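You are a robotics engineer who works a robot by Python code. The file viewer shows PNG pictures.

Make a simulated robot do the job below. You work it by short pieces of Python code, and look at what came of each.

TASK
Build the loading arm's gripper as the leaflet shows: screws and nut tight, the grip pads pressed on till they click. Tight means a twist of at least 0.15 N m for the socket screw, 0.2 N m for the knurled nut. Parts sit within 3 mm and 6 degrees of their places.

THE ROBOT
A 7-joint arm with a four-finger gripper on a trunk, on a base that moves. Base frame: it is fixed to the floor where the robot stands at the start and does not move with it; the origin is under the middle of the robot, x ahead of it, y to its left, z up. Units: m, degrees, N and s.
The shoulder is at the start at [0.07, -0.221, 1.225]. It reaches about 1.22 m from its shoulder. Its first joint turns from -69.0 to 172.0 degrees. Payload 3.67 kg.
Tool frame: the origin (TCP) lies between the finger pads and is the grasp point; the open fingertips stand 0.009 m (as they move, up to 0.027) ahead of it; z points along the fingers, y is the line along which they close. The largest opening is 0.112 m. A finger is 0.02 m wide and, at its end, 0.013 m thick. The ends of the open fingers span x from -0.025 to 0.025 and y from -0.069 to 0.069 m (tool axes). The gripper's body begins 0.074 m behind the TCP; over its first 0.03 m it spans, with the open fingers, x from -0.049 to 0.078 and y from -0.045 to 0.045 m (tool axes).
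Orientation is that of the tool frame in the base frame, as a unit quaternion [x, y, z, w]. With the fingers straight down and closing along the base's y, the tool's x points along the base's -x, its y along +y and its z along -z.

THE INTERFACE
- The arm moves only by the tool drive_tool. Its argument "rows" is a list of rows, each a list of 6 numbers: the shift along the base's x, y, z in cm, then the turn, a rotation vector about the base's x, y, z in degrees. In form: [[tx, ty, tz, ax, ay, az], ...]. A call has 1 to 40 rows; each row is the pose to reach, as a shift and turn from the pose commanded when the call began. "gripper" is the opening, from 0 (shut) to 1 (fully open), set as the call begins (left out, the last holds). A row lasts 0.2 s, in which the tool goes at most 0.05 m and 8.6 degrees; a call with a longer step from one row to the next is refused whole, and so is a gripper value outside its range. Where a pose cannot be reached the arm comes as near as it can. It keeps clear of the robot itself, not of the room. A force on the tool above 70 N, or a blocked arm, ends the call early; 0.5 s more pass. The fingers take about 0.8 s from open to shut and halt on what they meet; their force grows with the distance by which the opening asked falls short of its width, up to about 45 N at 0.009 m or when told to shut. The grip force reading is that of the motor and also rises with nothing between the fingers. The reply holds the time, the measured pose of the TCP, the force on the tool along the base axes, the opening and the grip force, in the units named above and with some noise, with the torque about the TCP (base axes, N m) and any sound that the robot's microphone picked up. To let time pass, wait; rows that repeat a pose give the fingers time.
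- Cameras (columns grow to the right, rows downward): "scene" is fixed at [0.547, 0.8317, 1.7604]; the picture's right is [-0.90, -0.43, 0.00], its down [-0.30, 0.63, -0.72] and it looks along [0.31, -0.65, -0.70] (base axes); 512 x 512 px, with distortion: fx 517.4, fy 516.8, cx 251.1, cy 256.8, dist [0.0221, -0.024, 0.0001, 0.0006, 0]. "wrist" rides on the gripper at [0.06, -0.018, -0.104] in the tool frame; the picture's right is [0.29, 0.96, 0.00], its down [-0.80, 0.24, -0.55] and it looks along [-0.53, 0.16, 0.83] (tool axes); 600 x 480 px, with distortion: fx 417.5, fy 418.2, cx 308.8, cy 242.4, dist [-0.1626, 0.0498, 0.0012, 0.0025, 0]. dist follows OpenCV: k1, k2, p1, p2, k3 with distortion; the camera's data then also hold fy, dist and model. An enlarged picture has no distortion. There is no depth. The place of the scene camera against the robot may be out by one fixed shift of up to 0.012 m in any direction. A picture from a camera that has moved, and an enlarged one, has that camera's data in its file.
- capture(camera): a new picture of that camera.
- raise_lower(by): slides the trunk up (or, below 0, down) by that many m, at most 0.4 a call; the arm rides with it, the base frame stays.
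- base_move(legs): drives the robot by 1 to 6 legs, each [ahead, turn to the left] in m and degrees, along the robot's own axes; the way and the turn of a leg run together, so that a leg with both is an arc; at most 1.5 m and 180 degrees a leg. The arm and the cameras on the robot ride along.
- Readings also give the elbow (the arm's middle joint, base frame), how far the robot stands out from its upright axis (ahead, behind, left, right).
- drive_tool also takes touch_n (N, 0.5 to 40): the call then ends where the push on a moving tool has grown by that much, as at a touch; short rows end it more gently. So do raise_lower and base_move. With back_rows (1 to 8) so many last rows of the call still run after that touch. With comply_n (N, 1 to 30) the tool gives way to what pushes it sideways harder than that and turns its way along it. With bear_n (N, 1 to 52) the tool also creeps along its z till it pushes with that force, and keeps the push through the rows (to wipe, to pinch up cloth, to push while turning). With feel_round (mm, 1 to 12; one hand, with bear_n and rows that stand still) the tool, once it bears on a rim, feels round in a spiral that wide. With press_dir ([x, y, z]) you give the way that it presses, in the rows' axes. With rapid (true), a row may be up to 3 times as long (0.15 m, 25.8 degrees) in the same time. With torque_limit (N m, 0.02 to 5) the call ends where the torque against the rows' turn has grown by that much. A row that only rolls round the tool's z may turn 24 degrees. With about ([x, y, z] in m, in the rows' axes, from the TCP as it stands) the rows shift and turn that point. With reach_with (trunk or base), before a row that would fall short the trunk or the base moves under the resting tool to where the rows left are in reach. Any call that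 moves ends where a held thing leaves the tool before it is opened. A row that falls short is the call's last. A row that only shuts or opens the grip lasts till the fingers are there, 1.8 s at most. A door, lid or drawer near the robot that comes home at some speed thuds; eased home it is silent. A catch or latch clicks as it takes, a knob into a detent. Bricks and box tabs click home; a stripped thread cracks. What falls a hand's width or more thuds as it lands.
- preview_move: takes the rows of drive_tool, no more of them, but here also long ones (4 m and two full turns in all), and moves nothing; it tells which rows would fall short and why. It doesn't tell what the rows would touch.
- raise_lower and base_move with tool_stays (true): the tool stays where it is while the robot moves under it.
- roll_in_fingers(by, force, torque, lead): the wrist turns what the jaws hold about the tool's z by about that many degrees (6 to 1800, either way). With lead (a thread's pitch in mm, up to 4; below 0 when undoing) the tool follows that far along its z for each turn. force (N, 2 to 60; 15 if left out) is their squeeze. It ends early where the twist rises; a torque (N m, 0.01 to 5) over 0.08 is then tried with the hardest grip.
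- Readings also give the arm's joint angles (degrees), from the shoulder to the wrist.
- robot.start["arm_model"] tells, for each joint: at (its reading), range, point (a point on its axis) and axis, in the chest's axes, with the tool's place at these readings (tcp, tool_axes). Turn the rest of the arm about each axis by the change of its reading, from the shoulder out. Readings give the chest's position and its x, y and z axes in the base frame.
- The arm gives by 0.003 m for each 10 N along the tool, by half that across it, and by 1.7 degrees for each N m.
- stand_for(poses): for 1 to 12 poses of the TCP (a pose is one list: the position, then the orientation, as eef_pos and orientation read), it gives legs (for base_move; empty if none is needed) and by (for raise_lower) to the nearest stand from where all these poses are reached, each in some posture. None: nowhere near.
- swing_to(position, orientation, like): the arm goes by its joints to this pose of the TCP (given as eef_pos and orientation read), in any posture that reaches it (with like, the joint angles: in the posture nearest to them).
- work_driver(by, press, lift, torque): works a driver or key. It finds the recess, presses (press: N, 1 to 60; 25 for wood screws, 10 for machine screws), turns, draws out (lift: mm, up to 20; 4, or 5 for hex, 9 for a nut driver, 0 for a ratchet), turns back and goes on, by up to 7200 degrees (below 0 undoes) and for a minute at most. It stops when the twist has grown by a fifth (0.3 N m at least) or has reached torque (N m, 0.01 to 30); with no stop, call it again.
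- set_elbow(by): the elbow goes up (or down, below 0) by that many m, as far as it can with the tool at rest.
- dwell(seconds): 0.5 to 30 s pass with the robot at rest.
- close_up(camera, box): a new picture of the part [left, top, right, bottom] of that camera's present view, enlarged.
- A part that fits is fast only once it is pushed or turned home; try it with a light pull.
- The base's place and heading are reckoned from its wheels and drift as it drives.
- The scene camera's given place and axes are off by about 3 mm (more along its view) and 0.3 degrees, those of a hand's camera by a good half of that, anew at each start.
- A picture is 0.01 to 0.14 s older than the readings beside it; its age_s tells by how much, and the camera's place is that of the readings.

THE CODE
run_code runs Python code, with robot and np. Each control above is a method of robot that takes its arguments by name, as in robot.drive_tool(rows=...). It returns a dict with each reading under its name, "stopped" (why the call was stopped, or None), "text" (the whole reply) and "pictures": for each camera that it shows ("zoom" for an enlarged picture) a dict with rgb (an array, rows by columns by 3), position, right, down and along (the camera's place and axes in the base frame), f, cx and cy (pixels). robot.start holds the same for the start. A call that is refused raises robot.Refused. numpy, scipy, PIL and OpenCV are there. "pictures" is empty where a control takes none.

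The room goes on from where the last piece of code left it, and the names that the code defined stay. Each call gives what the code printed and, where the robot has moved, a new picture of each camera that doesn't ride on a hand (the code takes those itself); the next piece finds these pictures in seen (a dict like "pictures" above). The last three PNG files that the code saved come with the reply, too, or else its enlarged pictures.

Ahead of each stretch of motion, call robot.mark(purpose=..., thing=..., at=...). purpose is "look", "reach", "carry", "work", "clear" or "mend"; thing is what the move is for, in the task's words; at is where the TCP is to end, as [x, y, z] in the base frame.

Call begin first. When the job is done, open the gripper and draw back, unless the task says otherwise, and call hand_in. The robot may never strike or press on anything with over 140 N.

Request:
begin()

```text
The code runs in /workdir/runs/start0.
t: 0.0
eef_pos: [0.6346, -0.3695, 1.291]
orientation: [0.0, 1.0, -0.001, 0.0]
force: [0.2, 0.6, -0.1]
wrist_torque: [0.01, 0.0, -0.02]
opening: 0.1123
grip_force: 0.0
joint angles: [166.0, -2.2, -19.0, 107.7, 7.5, -59.9, -21.8]
elbow: [0.2275, -0.2153, 1.72]
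trunk travel left (down, up): [-0.673, 0.167]
robot x, y, heading: [-0.0018, -0.0014, 0.0]
stands out: [0.698, 0.28, 0.3, 0.449]
chest position: [0.0012, -0.0005, 1.2234]
chest axes: [[1.0, 0.0, -0.0001], [0.0, 1.0, 0.0003], [0.0001, -0.0003, 1.0]]
at 0 s; pictures: scene
```

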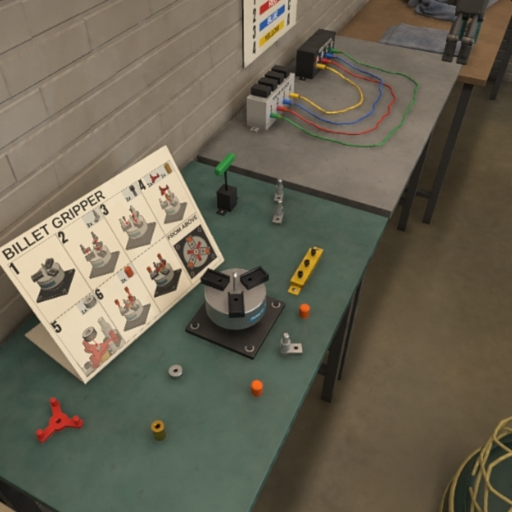

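```python
from PIL import Image
import json
print(robot.start.keys())
print({k:v for k,v in robot.start.items() if k not in('pictures',)})
def save(r,name,key=None):
    p=r['pictures']; k=key or list(p.keys())[0]
    Image.fromarray(p[k]['rgb']).save(name); return p[k]
r=robot.close_up(camera='scene',box=[0,140,240,380]); p=save(r,'a.png'); print({k:v for k,v in p.items() if k!='rgb'},p['rgb'].shape)
r=robot.capture(camera='wrist'); p=save(r,'b.png'); print({k:v for k,v in p.items() if k!='rgb'},p['rgb'].shape)
```

```text
dict_keys(['stopped', 'text', 't', 'eef_pos', 'orientation', 'force', 'wrist_torque', 'opening', 'grip_force', 'joint angles', 'elbow', 'trunk travel left (down, up)', 'robot x, y, heading', 'stands out', 'chest position', 'chest axes', 'pictures', 'arm_model'])
{'stopped': None, 'text': 't: 0.0\neef_pos: [0.6346, -0.3695, 1.291]\norientation: [0.0, 1.0, -0.001, 0.0]\nforce: [0.2, 0.6, -0.1]\nwrist_torque: [0.01, 0.0, -0.02]\nopening: 0.1123\ngrip_force: 0.0\njoint angles: [166.0, -2.2, -19.0, 107.7, 7.5, -59.9, -21.8]\nelbow: [0.2275, -0.2153, 1.72]\ntrunk travel left (down, up): [-0.673, 0.167]\nrobot x, y, heading: [-0.0018, -0.0014, 0.0]\nstands out: [0.698, 0.28, 0.3, 0.449]\nchest position: [0.0012, -0.0005, 1.2234]\nchest axes: [[1.0, 0.0, -0.0001], [0.0, 1.0, 0.0003], [0.0001, -0.0003, 1.0]]', 't': 0.0, 'eef_pos': [0.6346, -0.3695, 1.291], 'orientation': [0.0, 1.0, -0.001, 0.0], 'force': [0.2, 0.6, -0.1], 'wrist_torque': [0.01, 0.0, -0.02], 'opening': 0.1123, 'grip_force': 0.0, 'joint angles': [166.0, -2.2, -19.0, 107.7, 7.5, -59.9, -21.8], 'elbow': [0.2275, -0.2153, 1.72], 'trunk travel left (down, up)': [-0.673, 0.167], 'robot x, y, heading': [-0.0018, -0.0014, 0.0], 'stands out': [0.698, 0.28, 0.3, 0.449], 'chest position': [0.0012, -0.0005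, 1.2234], 'chest axes': [[1.0, 0.0, -0.0001], [0.0, 1.0, 0.0003], [0.0001, -0.0003, 1.0]], 'arm_model': {'at': [166.02, -2.17, -18.97, 107.69, 7.52, -59.93, -21.78], 'range': [[-66.0, 170.0], [-23.0, 147.0], [-147.0, 147.0], [2.0, 144.0], [-164.0, 164.0], [-115.0, 115.0], [-172.0, 172.0]], 'point': [[0.0698, -0.1358, 0.0001], [0.0698, -0.2211, 0.0002], [0.1075, -0.2151, 0.1514], [0.229, -0.2132, 0.4965], [0.3711, -0.2648, 0.4509], [0.6334, -0.3696, 0.2875], [0.6334, -0.3696, 0.2325]], 'axis': [[0.0, -1.0, 0.0003], [0.9704, -0.0001, -0.2415], [0.2414, 0.0381, 0.9697], [0.3069, 0.945, -0.1135], [0.8037, -0.3212, -0.5009], [-0.371, -0.9286, 0.0002], [0.0001, -0.0003, -1.0]], 'slides': [False, False, False, False, False, False, False], 'tcp': [0.6335, -0.3697, 0.066], 'tool_axes': [[-1.0, 0.0, -0.0001], [0.0, 1.0, -0.0003], [0.0001, -0.0003, -1.0]]}}
{'position': array([0.547 , 0.8317, 1.7604]), 'right': array([-0.9013, -0.4333,  0.    ]), 'down': array([-0.3016,  0.6273, -0.718 ]), 'along': array([ 0.3111, -0.6471, -0.696 ]), 'f': 1103.8, 'cx': 534.9, 'cy': 249.1, 'age_s': 0.024} (512, 512, 3)
{'position': array([ 0.5719, -0.39  ,  1.3947]), 'right': array([-0.2883,  0.9575,  0.0019]), 'down': array([0.7978, 0.2392, 0.5535]), 'along': array([ 0.5295,  0.1611, -0.8328]), 'f': 417.5, 'cx': 308.8, 'cy': 242.4, 'fy': 418.2, 'dist': array([-0.1626,  0.0498,  0.0012,  0.0025,  0.    ]), 'model': 'radial', 'age_s': 0.035} (480, 600, 3)
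at 0 s; pictures: a.png, b.png
```

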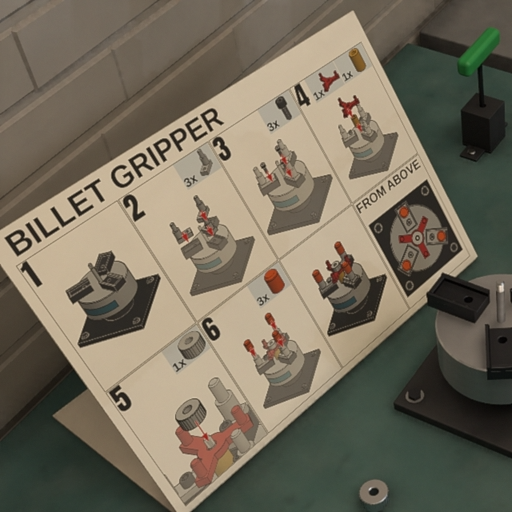

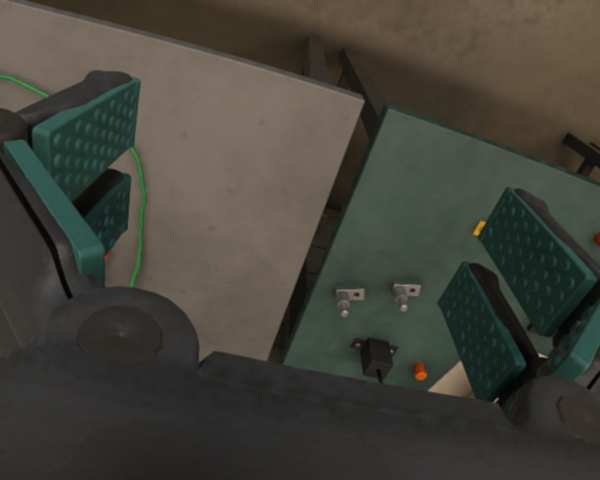

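```python
def cu(cam,box,name,sz=None):
    r=robot.close_up(camera=cam,box=box); p=r['pictures']['zoom']
    im=Image.fromarray(p['rgb'])
    if sz: im=im.resize((sz,int(sz*im.height/im.width)),Image.BICUBIC)
    im.save(name); return p
cu('scene',[0,220,90,310],'a.png',900);cu('scene',[55,195,145,285],'b.png',900);cu('scene',[115,150,205,240],'c.png',900)
```

```text
at 0 s; pictures: a.png, b.png, c.png
```

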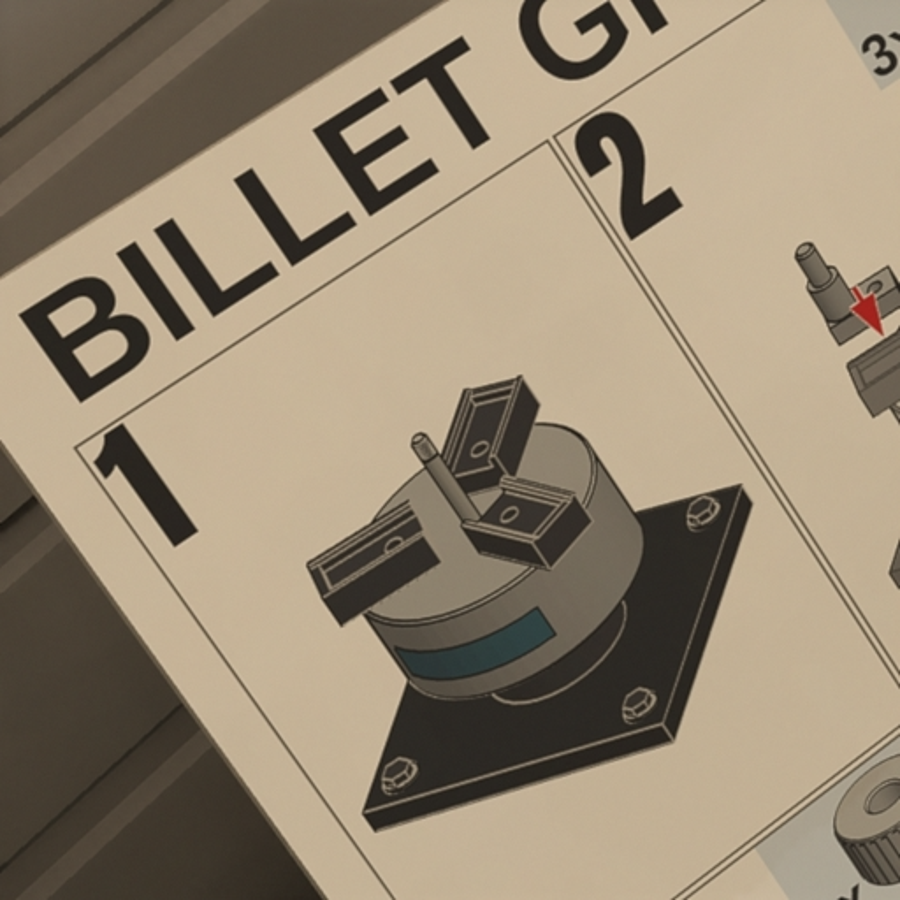

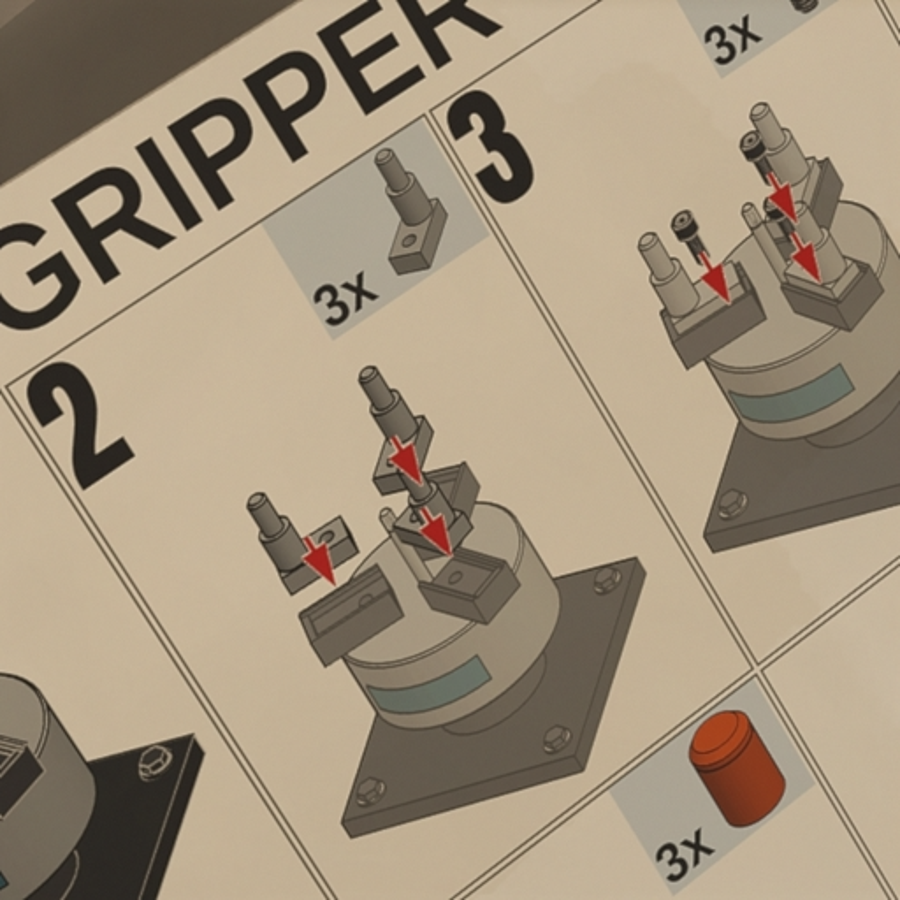

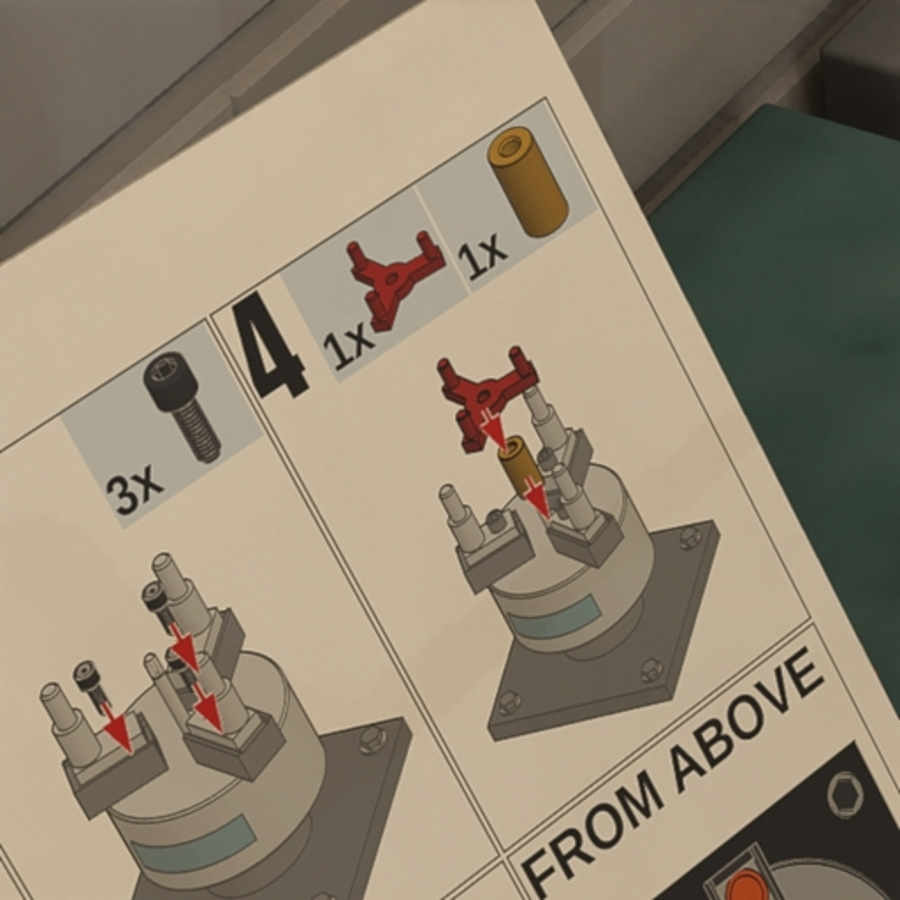

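```python
cu('scene',[48,290,138,380],'a.png',900);cu('scene',[95,250,185,340],'b.png',900);cu('scene',[145,215,230,300],'c.png',900)
```

```text
at 0 s; pictures: a.png, b.png, c.png
```

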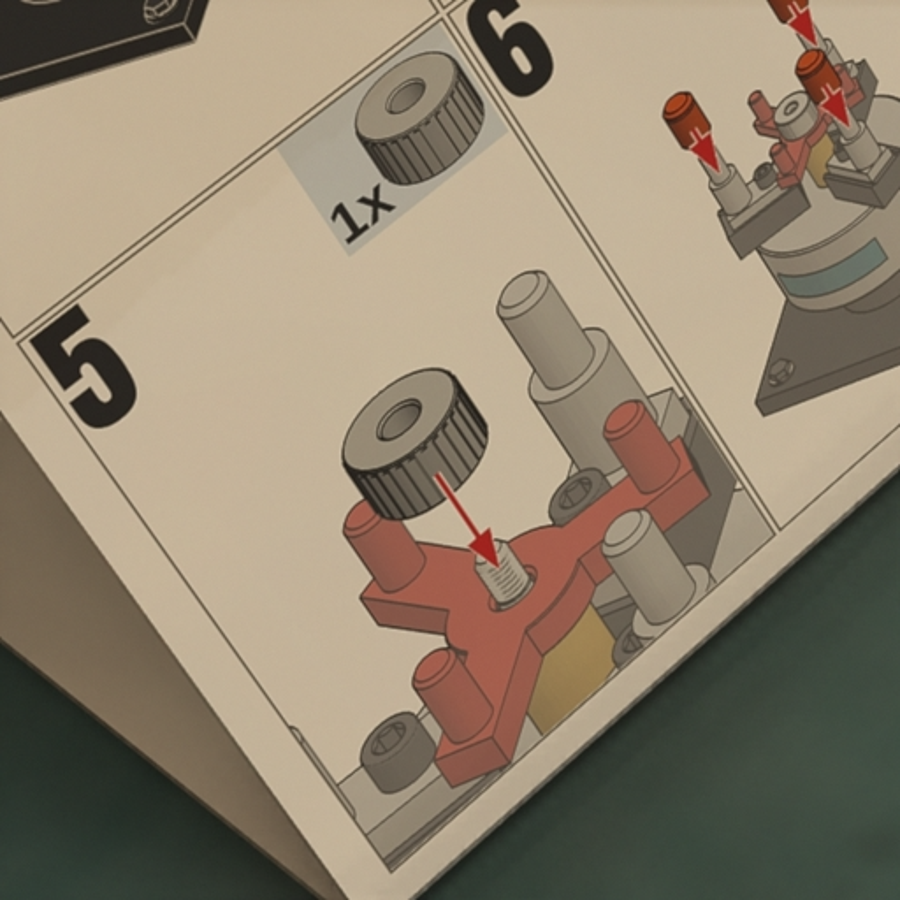

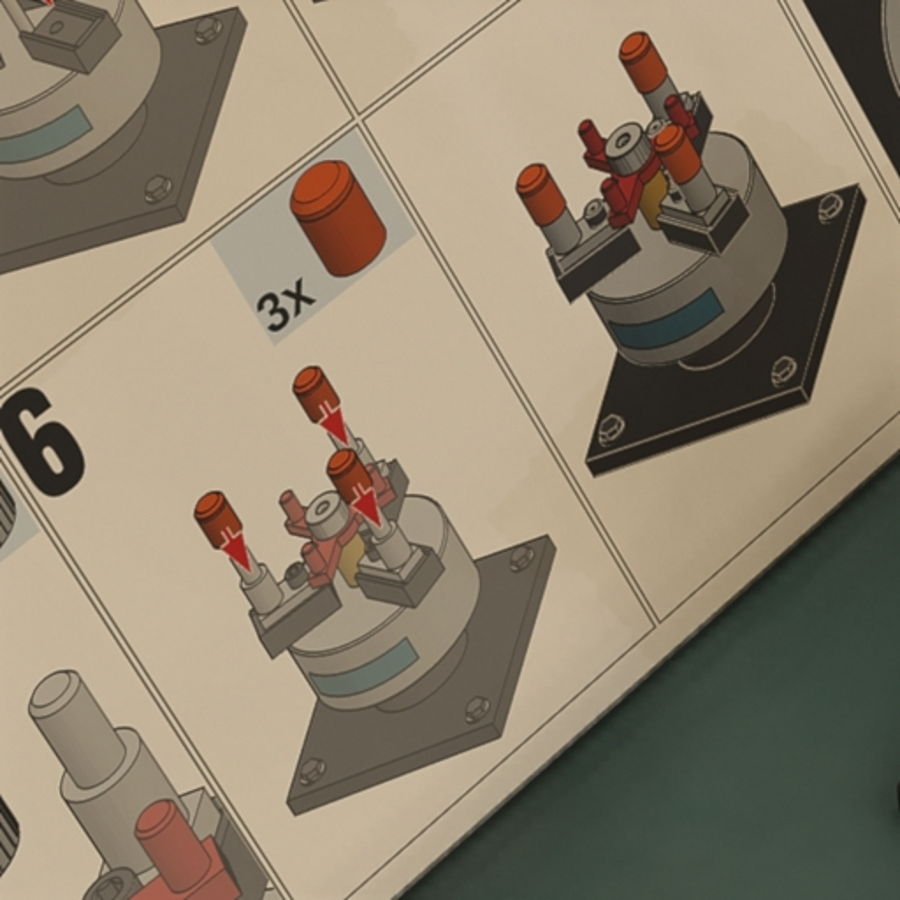

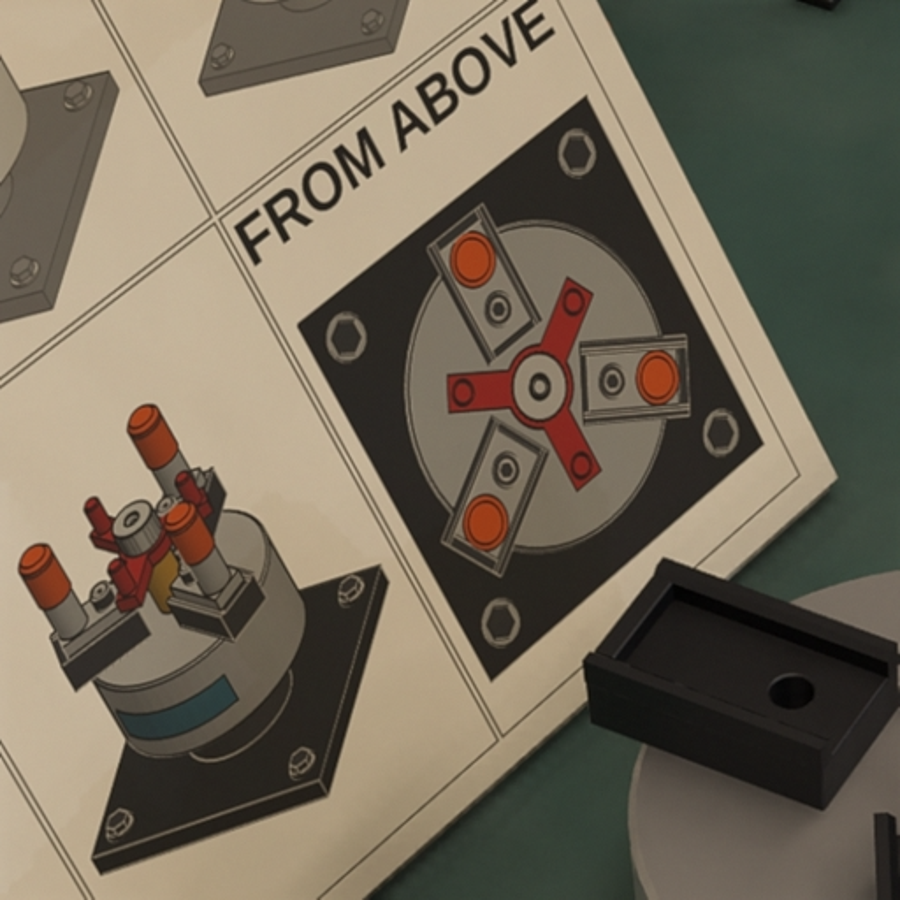

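```python
cu('scene',[180,250,295,365],'a.png',900);cu('scene',[250,235,340,325],'b.png',900);cu('scene',[200,140,300,240],'c.png',900)
```

```text
at 0 s; pictures: a.png, b.png, c.png
```

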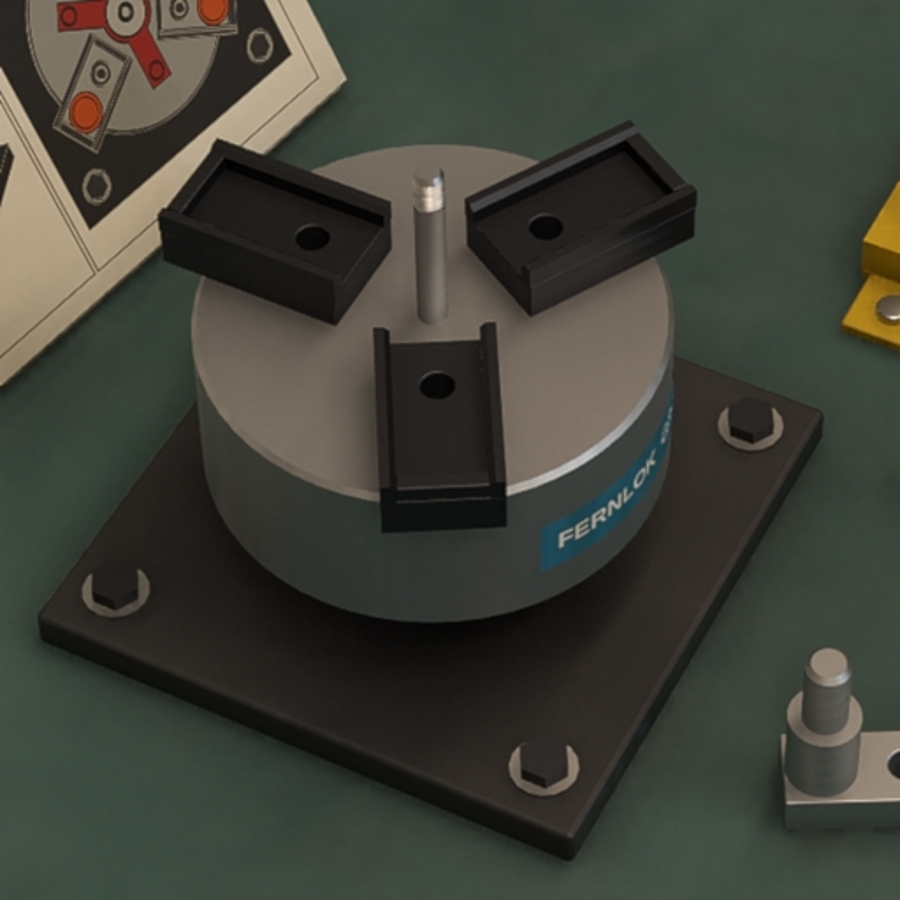

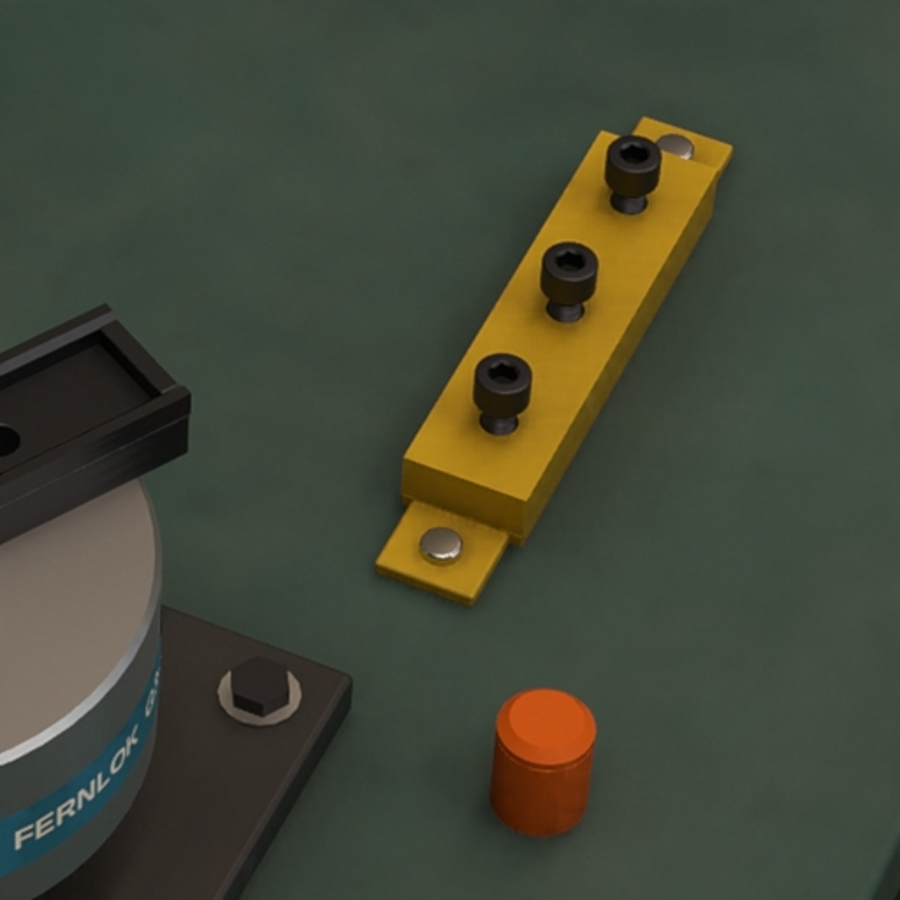

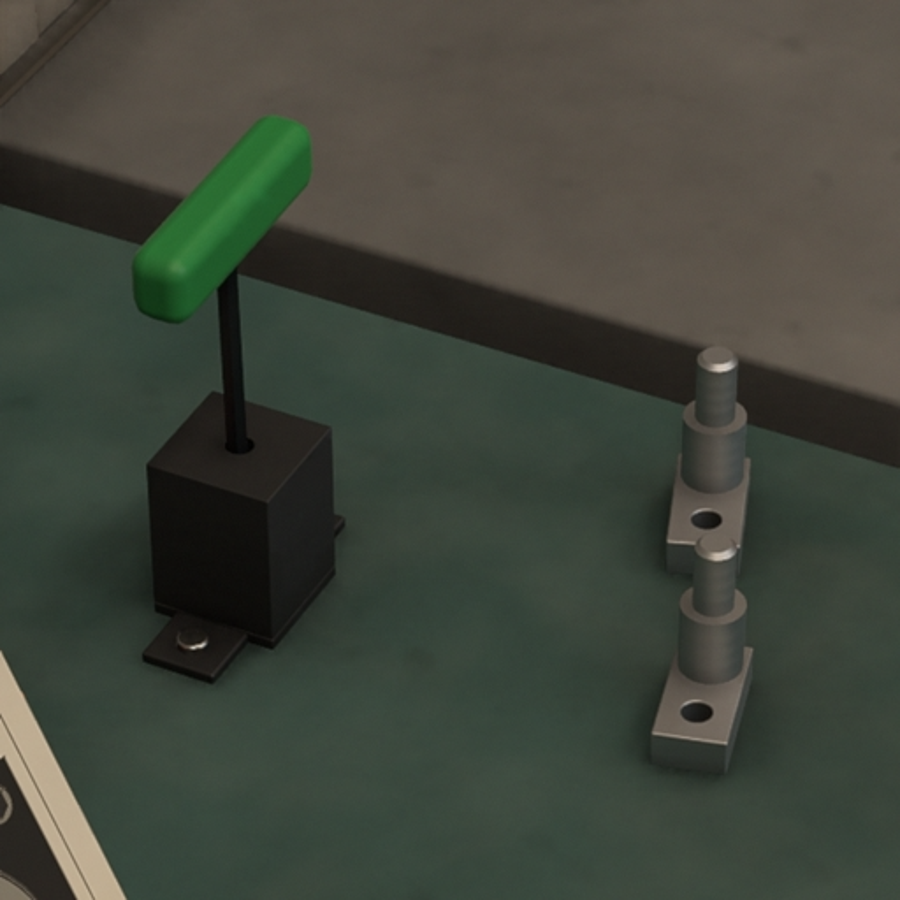

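```python
Z={}
Z['star']=cu('scene',[20,380,105,465],'a.png',900);Z['sl']=cu('scene',[125,355,215,445],'b.png',900);Z['j3']=cu('scene',[230,315,320,405],'c.png',900)
```

```text
at 0 s; pictures: a.png, b.png, c.png
```

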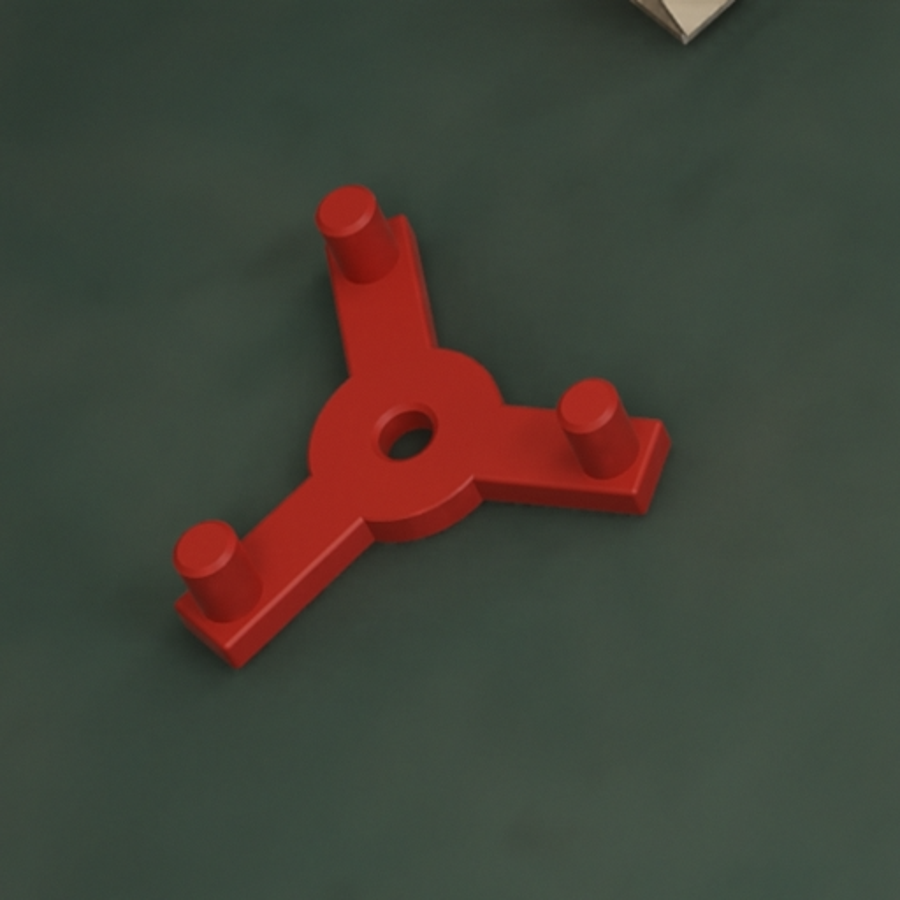

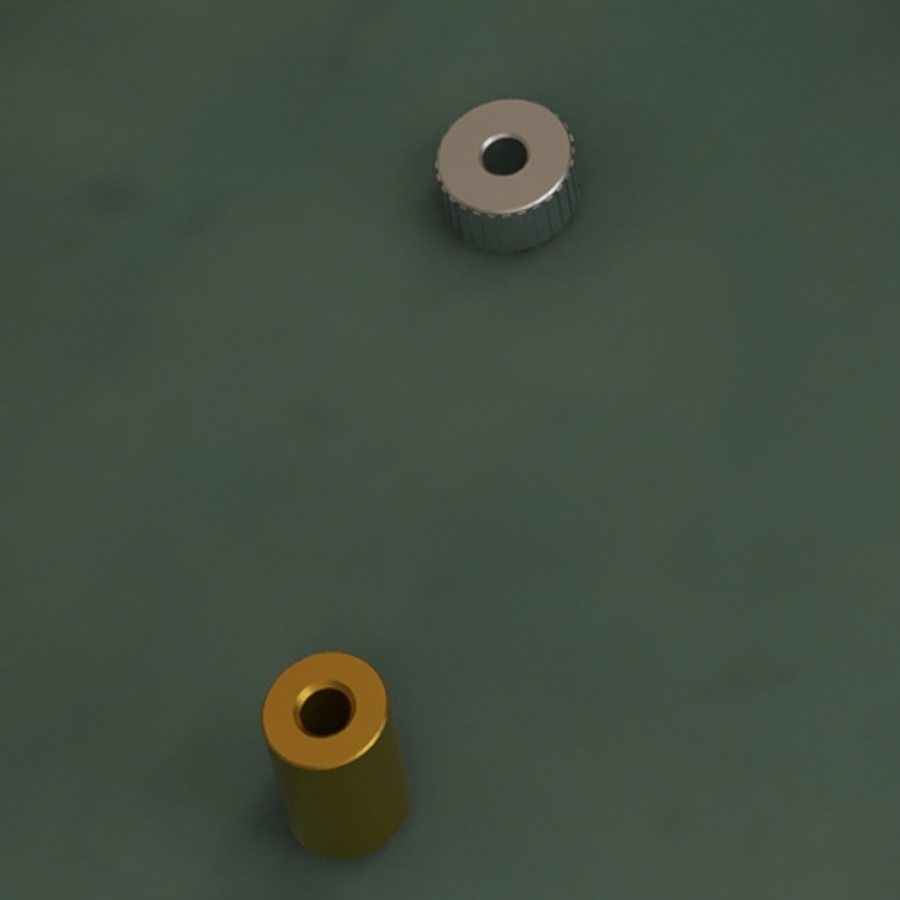

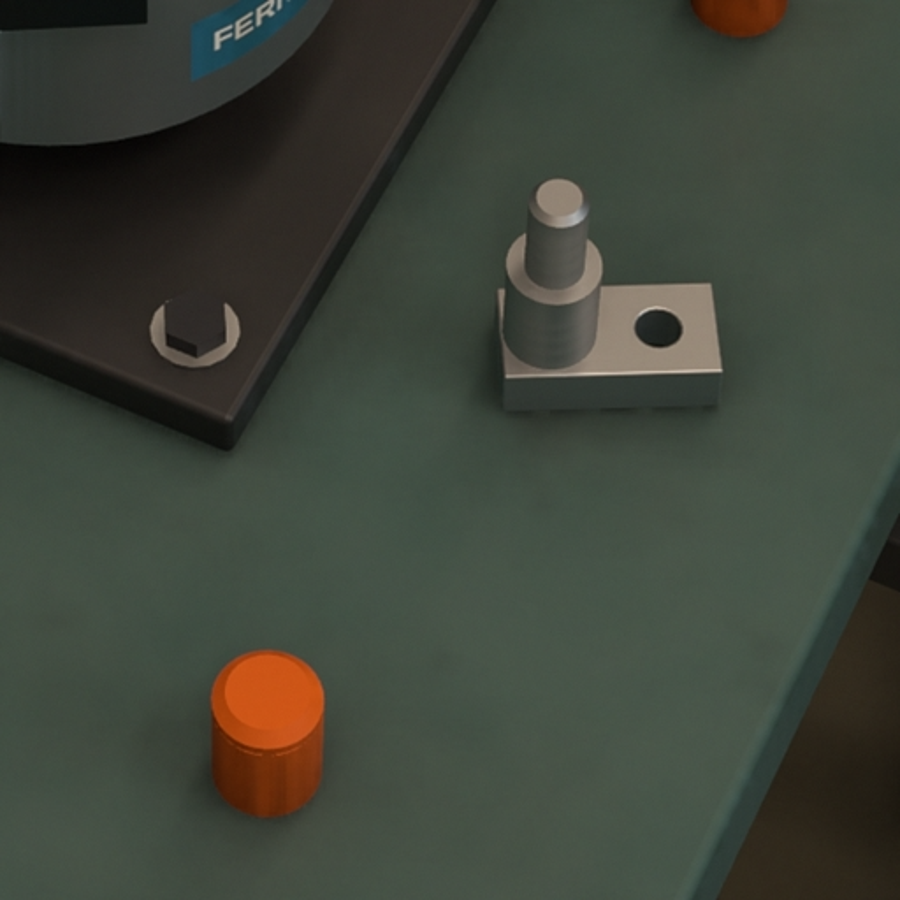

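```python
Z['w0']=cu('wrist',[320,265,440,385],'a.png',900);Z['s0']=cu('scene',[200,140,300,240],'b.png',900)
print(Z['w0']['rgb'].shape,Z['s0']['rgb'].shape)
r=robot.capture(camera='scene'); Image.fromarray(r['pictures']['scene']['rgb']).resize((1024,1024),Image.BICUBIC).save('c.png'); Z['full']=r['pictures']['scene']
```

```text
(479, 600, 3) (512, 512, 3)
at 0 s; pictures: a.png, b.png, c.png
```

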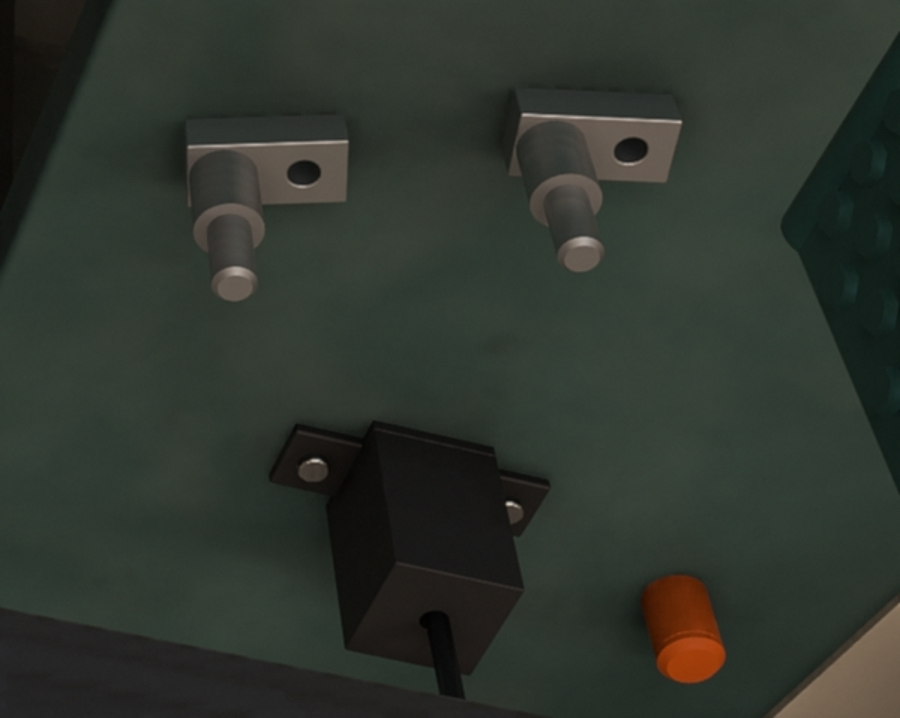

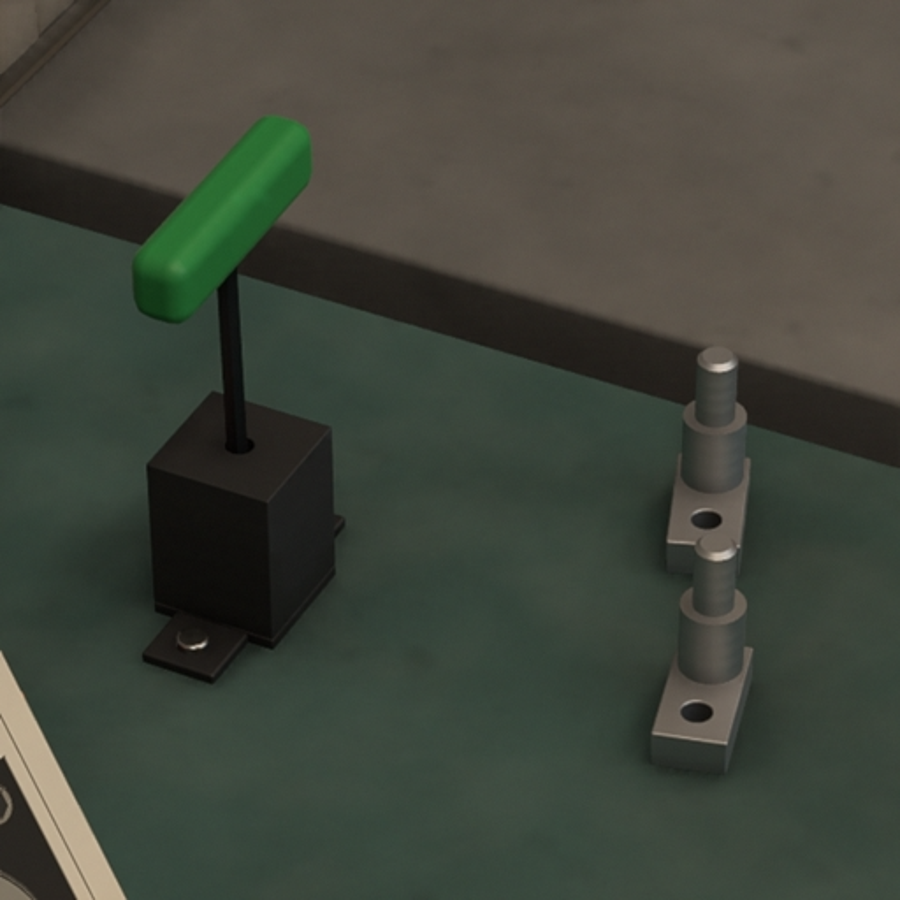

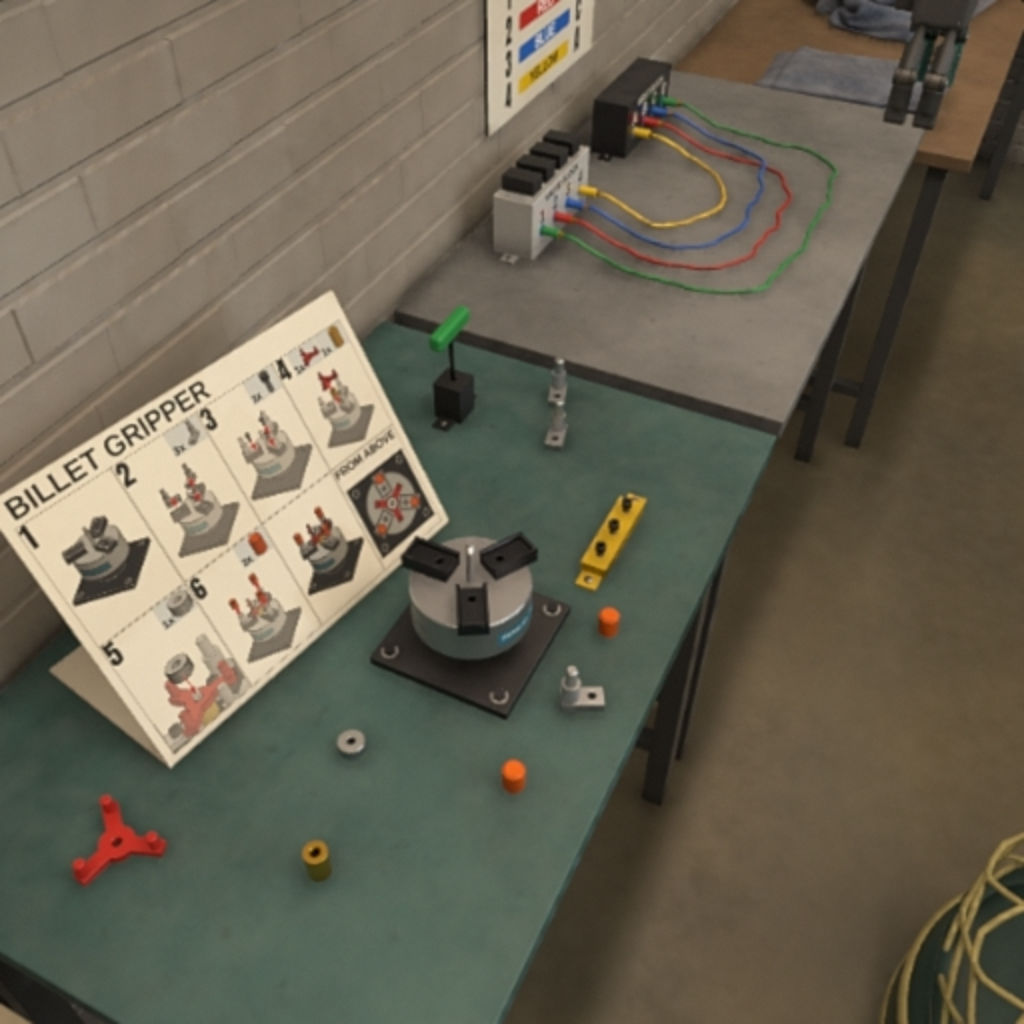

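```python
import cv2
from scipy.spatial.transform import Rotation as Rot
np.set_printoptions(precision=4,suppress=True,linewidth=160)
def ray(p,u,v,sz=900):
    if sz:
        s=sz/p['rgb'].shape[1]; u=(u+.5)/s-.5; v=(v+.5)/s-.5
    fy=p.get('fy',p['f'])
    if 'dist' in p:
        K=np.array([[p['f'],0,p['cx']],[0,fy,p['cy']],[0,0,1]])
        x,y=cv2.undistortPoints(np.array([[[u,v]]],float),K,np.array(p['dist']))[0,0]
    else: x=(u-p['cx'])/p['f']; y=(v-p['cy'])/fy
    d=x*np.array(p['right'])+y*np.array(p['down'])+np.array(p['along'])
    return np.array(p['position'],float),d/np.linalg.norm(d)
def tri(rays):
    A=np.zeros((3,3));b=np.zeros(3)
    for o,d in rays:
        M=np.eye(3)-np.outer(d,d);A+=M;b+=M@o
    X=np.linalg.solve(A,b)
    return X,[round(1000*np.linalg.norm(np.cross(X-o,d)),2) for o,d in rays]
def atz(r,z):
    o,d=r; return o+d*(z-o[2])/d[2]
def proj(p,X,sz=900):
    X=np.atleast_2d(X)-np.array(p['position'])
    R=np.array([p['right'],p['down'],p['along']]); c=X@R.T
    x=c[:,0]/c[:,2];y=c[:,1]/c[:,2]
    if 'dist' in p:
        k1,k2,p1,p2,k3=p['dist'];r2=x*x+y*y;f=1+k1*r2+k2*r2**2+k3*r2**3
        x,y=x*f+2*p1*x*y+p2*(r2+2*x*x),y*f+p1*(r2+2*y*y)+2*p2*x*y
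    u=x*p['f']+p['cx'];v=y*p.get('fy',p['f'])+p['cy']
    if sz:
        s=sz/p['rgb'].shape[1];u=(u+.5)*s-.5;v=(v+.5)*s-.5
    return np.c_[u,v]
w,s=Z['w0'],Z['s0']
print({k:v for k,v in w.items() if k!='rgb'})
for n,a,b in [('A top',(234.5,287),(718,357)),('A hole',(304,173),(706,519)),('B top',(581,257),(716,543)),('B hole',(631,150),(697,711)),
  ('Bcorner top',(682,121),(727,745)),('Bcorner bot',(674,95),(726,770)),('B c2 top',(667,182),(653,733)),('stand hole',(434,621),(239,445)),('stand c',(523,589),(268,500)),('stand c2',(398,564),(331,428)),('rivet',(512,511),(192,637))]:
    print(n,*tri([ray(w,*a),ray(s,*b)]))
```

```text
{'position': array([ 0.5719, -0.39  ,  1.3947]), 'right': array([-0.2883,  0.9575,  0.0019]), 'down': array([0.7978, 0.2392, 0.5535]), 'along': array([ 0.5295,  0.1611, -0.8328]), 'f': 1606.0, 'cx': 18.1, 'cy': -86.8, 'age_s': 0.035}
A top [ 0.9648 -0.2177  0.9496] [np.float64(3.49), np.float64(3.49)]
A hole [ 0.9579 -0.1971  0.9066] [np.float64(3.36), np.float64(3.36)]
B top [ 0.9308 -0.1377  0.9486] [np.float64(3.16), np.float64(3.16)]
B hole [ 0.9258 -0.1163  0.9054] [np.float64(2.84), np.float64(2.84)]
Bcorner top [ 0.9128 -0.1074  0.9047] [np.float64(2.47), np.float64(2.47)]
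Bcorner bot [ 0.9125 -0.1076  0.895 ] [np.float64(2.89), np.float64(2.89)]
B c2 top [ 0.9333 -0.1023  0.9052] [np.float64(2.77), np.float64(2.77)]
stand hole [ 1.0726 -0.1198  0.9474] [np.float64(4.29), np.float64(4.29)]
stand c [ 1.0533 -0.1008  0.9471] [np.float64(4.33), np.float64(4.33)]
stand c2 [ 1.0525 -0.1386  0.9477] [np.float64(4.02), np.float64(4.02)]
rivet [ 1.0724 -0.0874  0.8997] [np.float64(4.73), np.float64(4.73)]
at 0 s; pictures: none, as the robot has not moved
```

```python
F=Z['full']; T=0.895
for n,uv,h in [('star',(116,842),.008),('sleeve',(316,852),.04),('nut',(350,740),.014),('pad1',(514,768),.026),('pad2',(609,614),.026),('jaw3top',(571,669),.054),('s1',(600,544),.035),('s2',(613,522),.035),('s3',(626,500),.035),
 ('plate c1',(372,658),.01),('plate c2',(505,712),.01),('plate c3',(570,605),.01),('edge1',(775,437),0),('edge2',(497,1023),0),('leaf1',(171,766),0),('leaf2',(448,521),0),('leafback',(52,669),0),('benchend',(0,950),0),('grey',(779,422),.02)]:
    print(n,atz(ray(F,*uv,1024),T+h))
print('pad3',atz(ray(w,691,661),T+.026))
Z['body']=cu('scene',[193,255,279,341],'a.png',1024)
print(Z['body']['f'])
```

```text
star [1.0593 0.5647 0.903 ]
sleeve [0.8798 0.5082 0.935 ]
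nut [0.9246 0.3861 0.909 ]
pad1 [0.7658 0.3525 0.921 ]
pad2 [0.7548 0.1397 0.921 ]
jaw3top [0.7555 0.2443 0.949 ]
s1 [0.7992 0.0558 0.93  ]
s2 [0.7989 0.0167 0.93  ]
s3 [ 0.7986 -0.0242  0.93  ]
plate c1 [0.9586 0.2888 0.905 ]
plate c2 [0.8051 0.2897 0.905 ]
plate c3 [0.8017 0.1329 0.905 ]
edge1 [ 0.6775 -0.256   0.895 ]
edge2 [0.6859 0.5534 0.895 ]
leaf1 [1.0699 0.4777 0.895 ]
leaf2 [0.9875 0.0661 0.895 ]
leafback [1.2554 0.4382 0.895 ]
benchend [1.0855 0.6806 0.895 ]
grey [ 0.6778 -0.2627  0.915 ]
pad3 [ 1.0904 -0.0234  0.921 ]
3077.8
at 0 s; pictures: a.png
```

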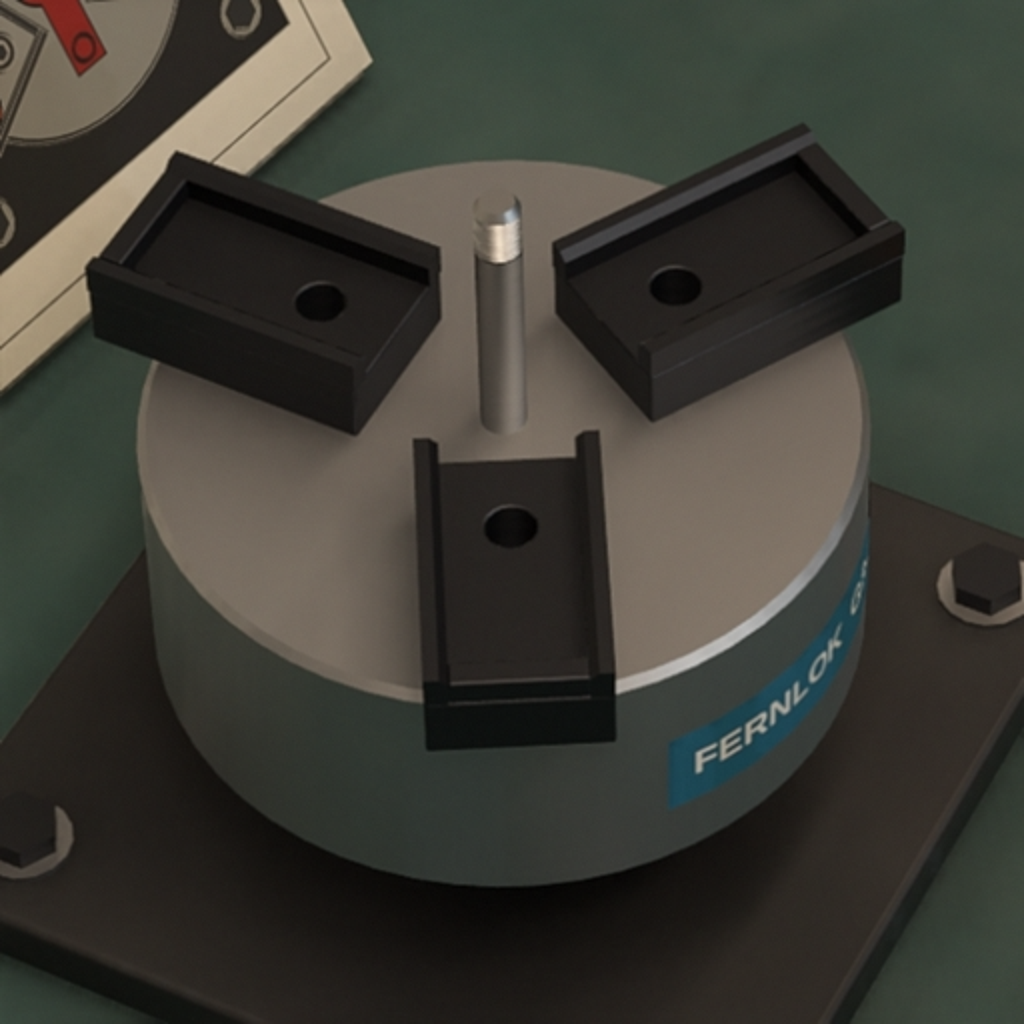

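```python
Z['g']=cu('scene',[420,0,506,86],'a.png',900)
Z['gl']=cu('wrist',[0,50,300,330],'b.png',900)
Z['gr']=cu('wrist',[380,170,600,420],'c.png',900)
def Q(yaw):  # tool down, yaw about base z from the start orientation
    return (Rot.from_euler('z',yaw,degrees=True)*Rot.from_quat([0,1,0,0])).as_quat()
poses=[[0.965,-0.218,0.92],[1.06,0.565,0.91],[1.09,-0.023,0.91],[1.072,-0.12,1.1],[0.755,0.14,0.91],[0.766,0.352,0.91],[0.88,0.21,1.15],[0.88,0.21,1.0]]
print(robot.stand_for(poses=[p+list(Q(0)) for p in poses]))
```

```text
{'stopped': None, 'text': 'legs: [[0.0, 51.3], [0.4802, 0.0], [0.0, -51.3]]\nby: 0.0', 'legs': [[0.0, 51.3], [0.4802, 0.0], [0.0, -51.3]], 'by': 0.0, 'pictures': {}}
at 0 s; pictures: scene, a.png, b.png, c.png
```

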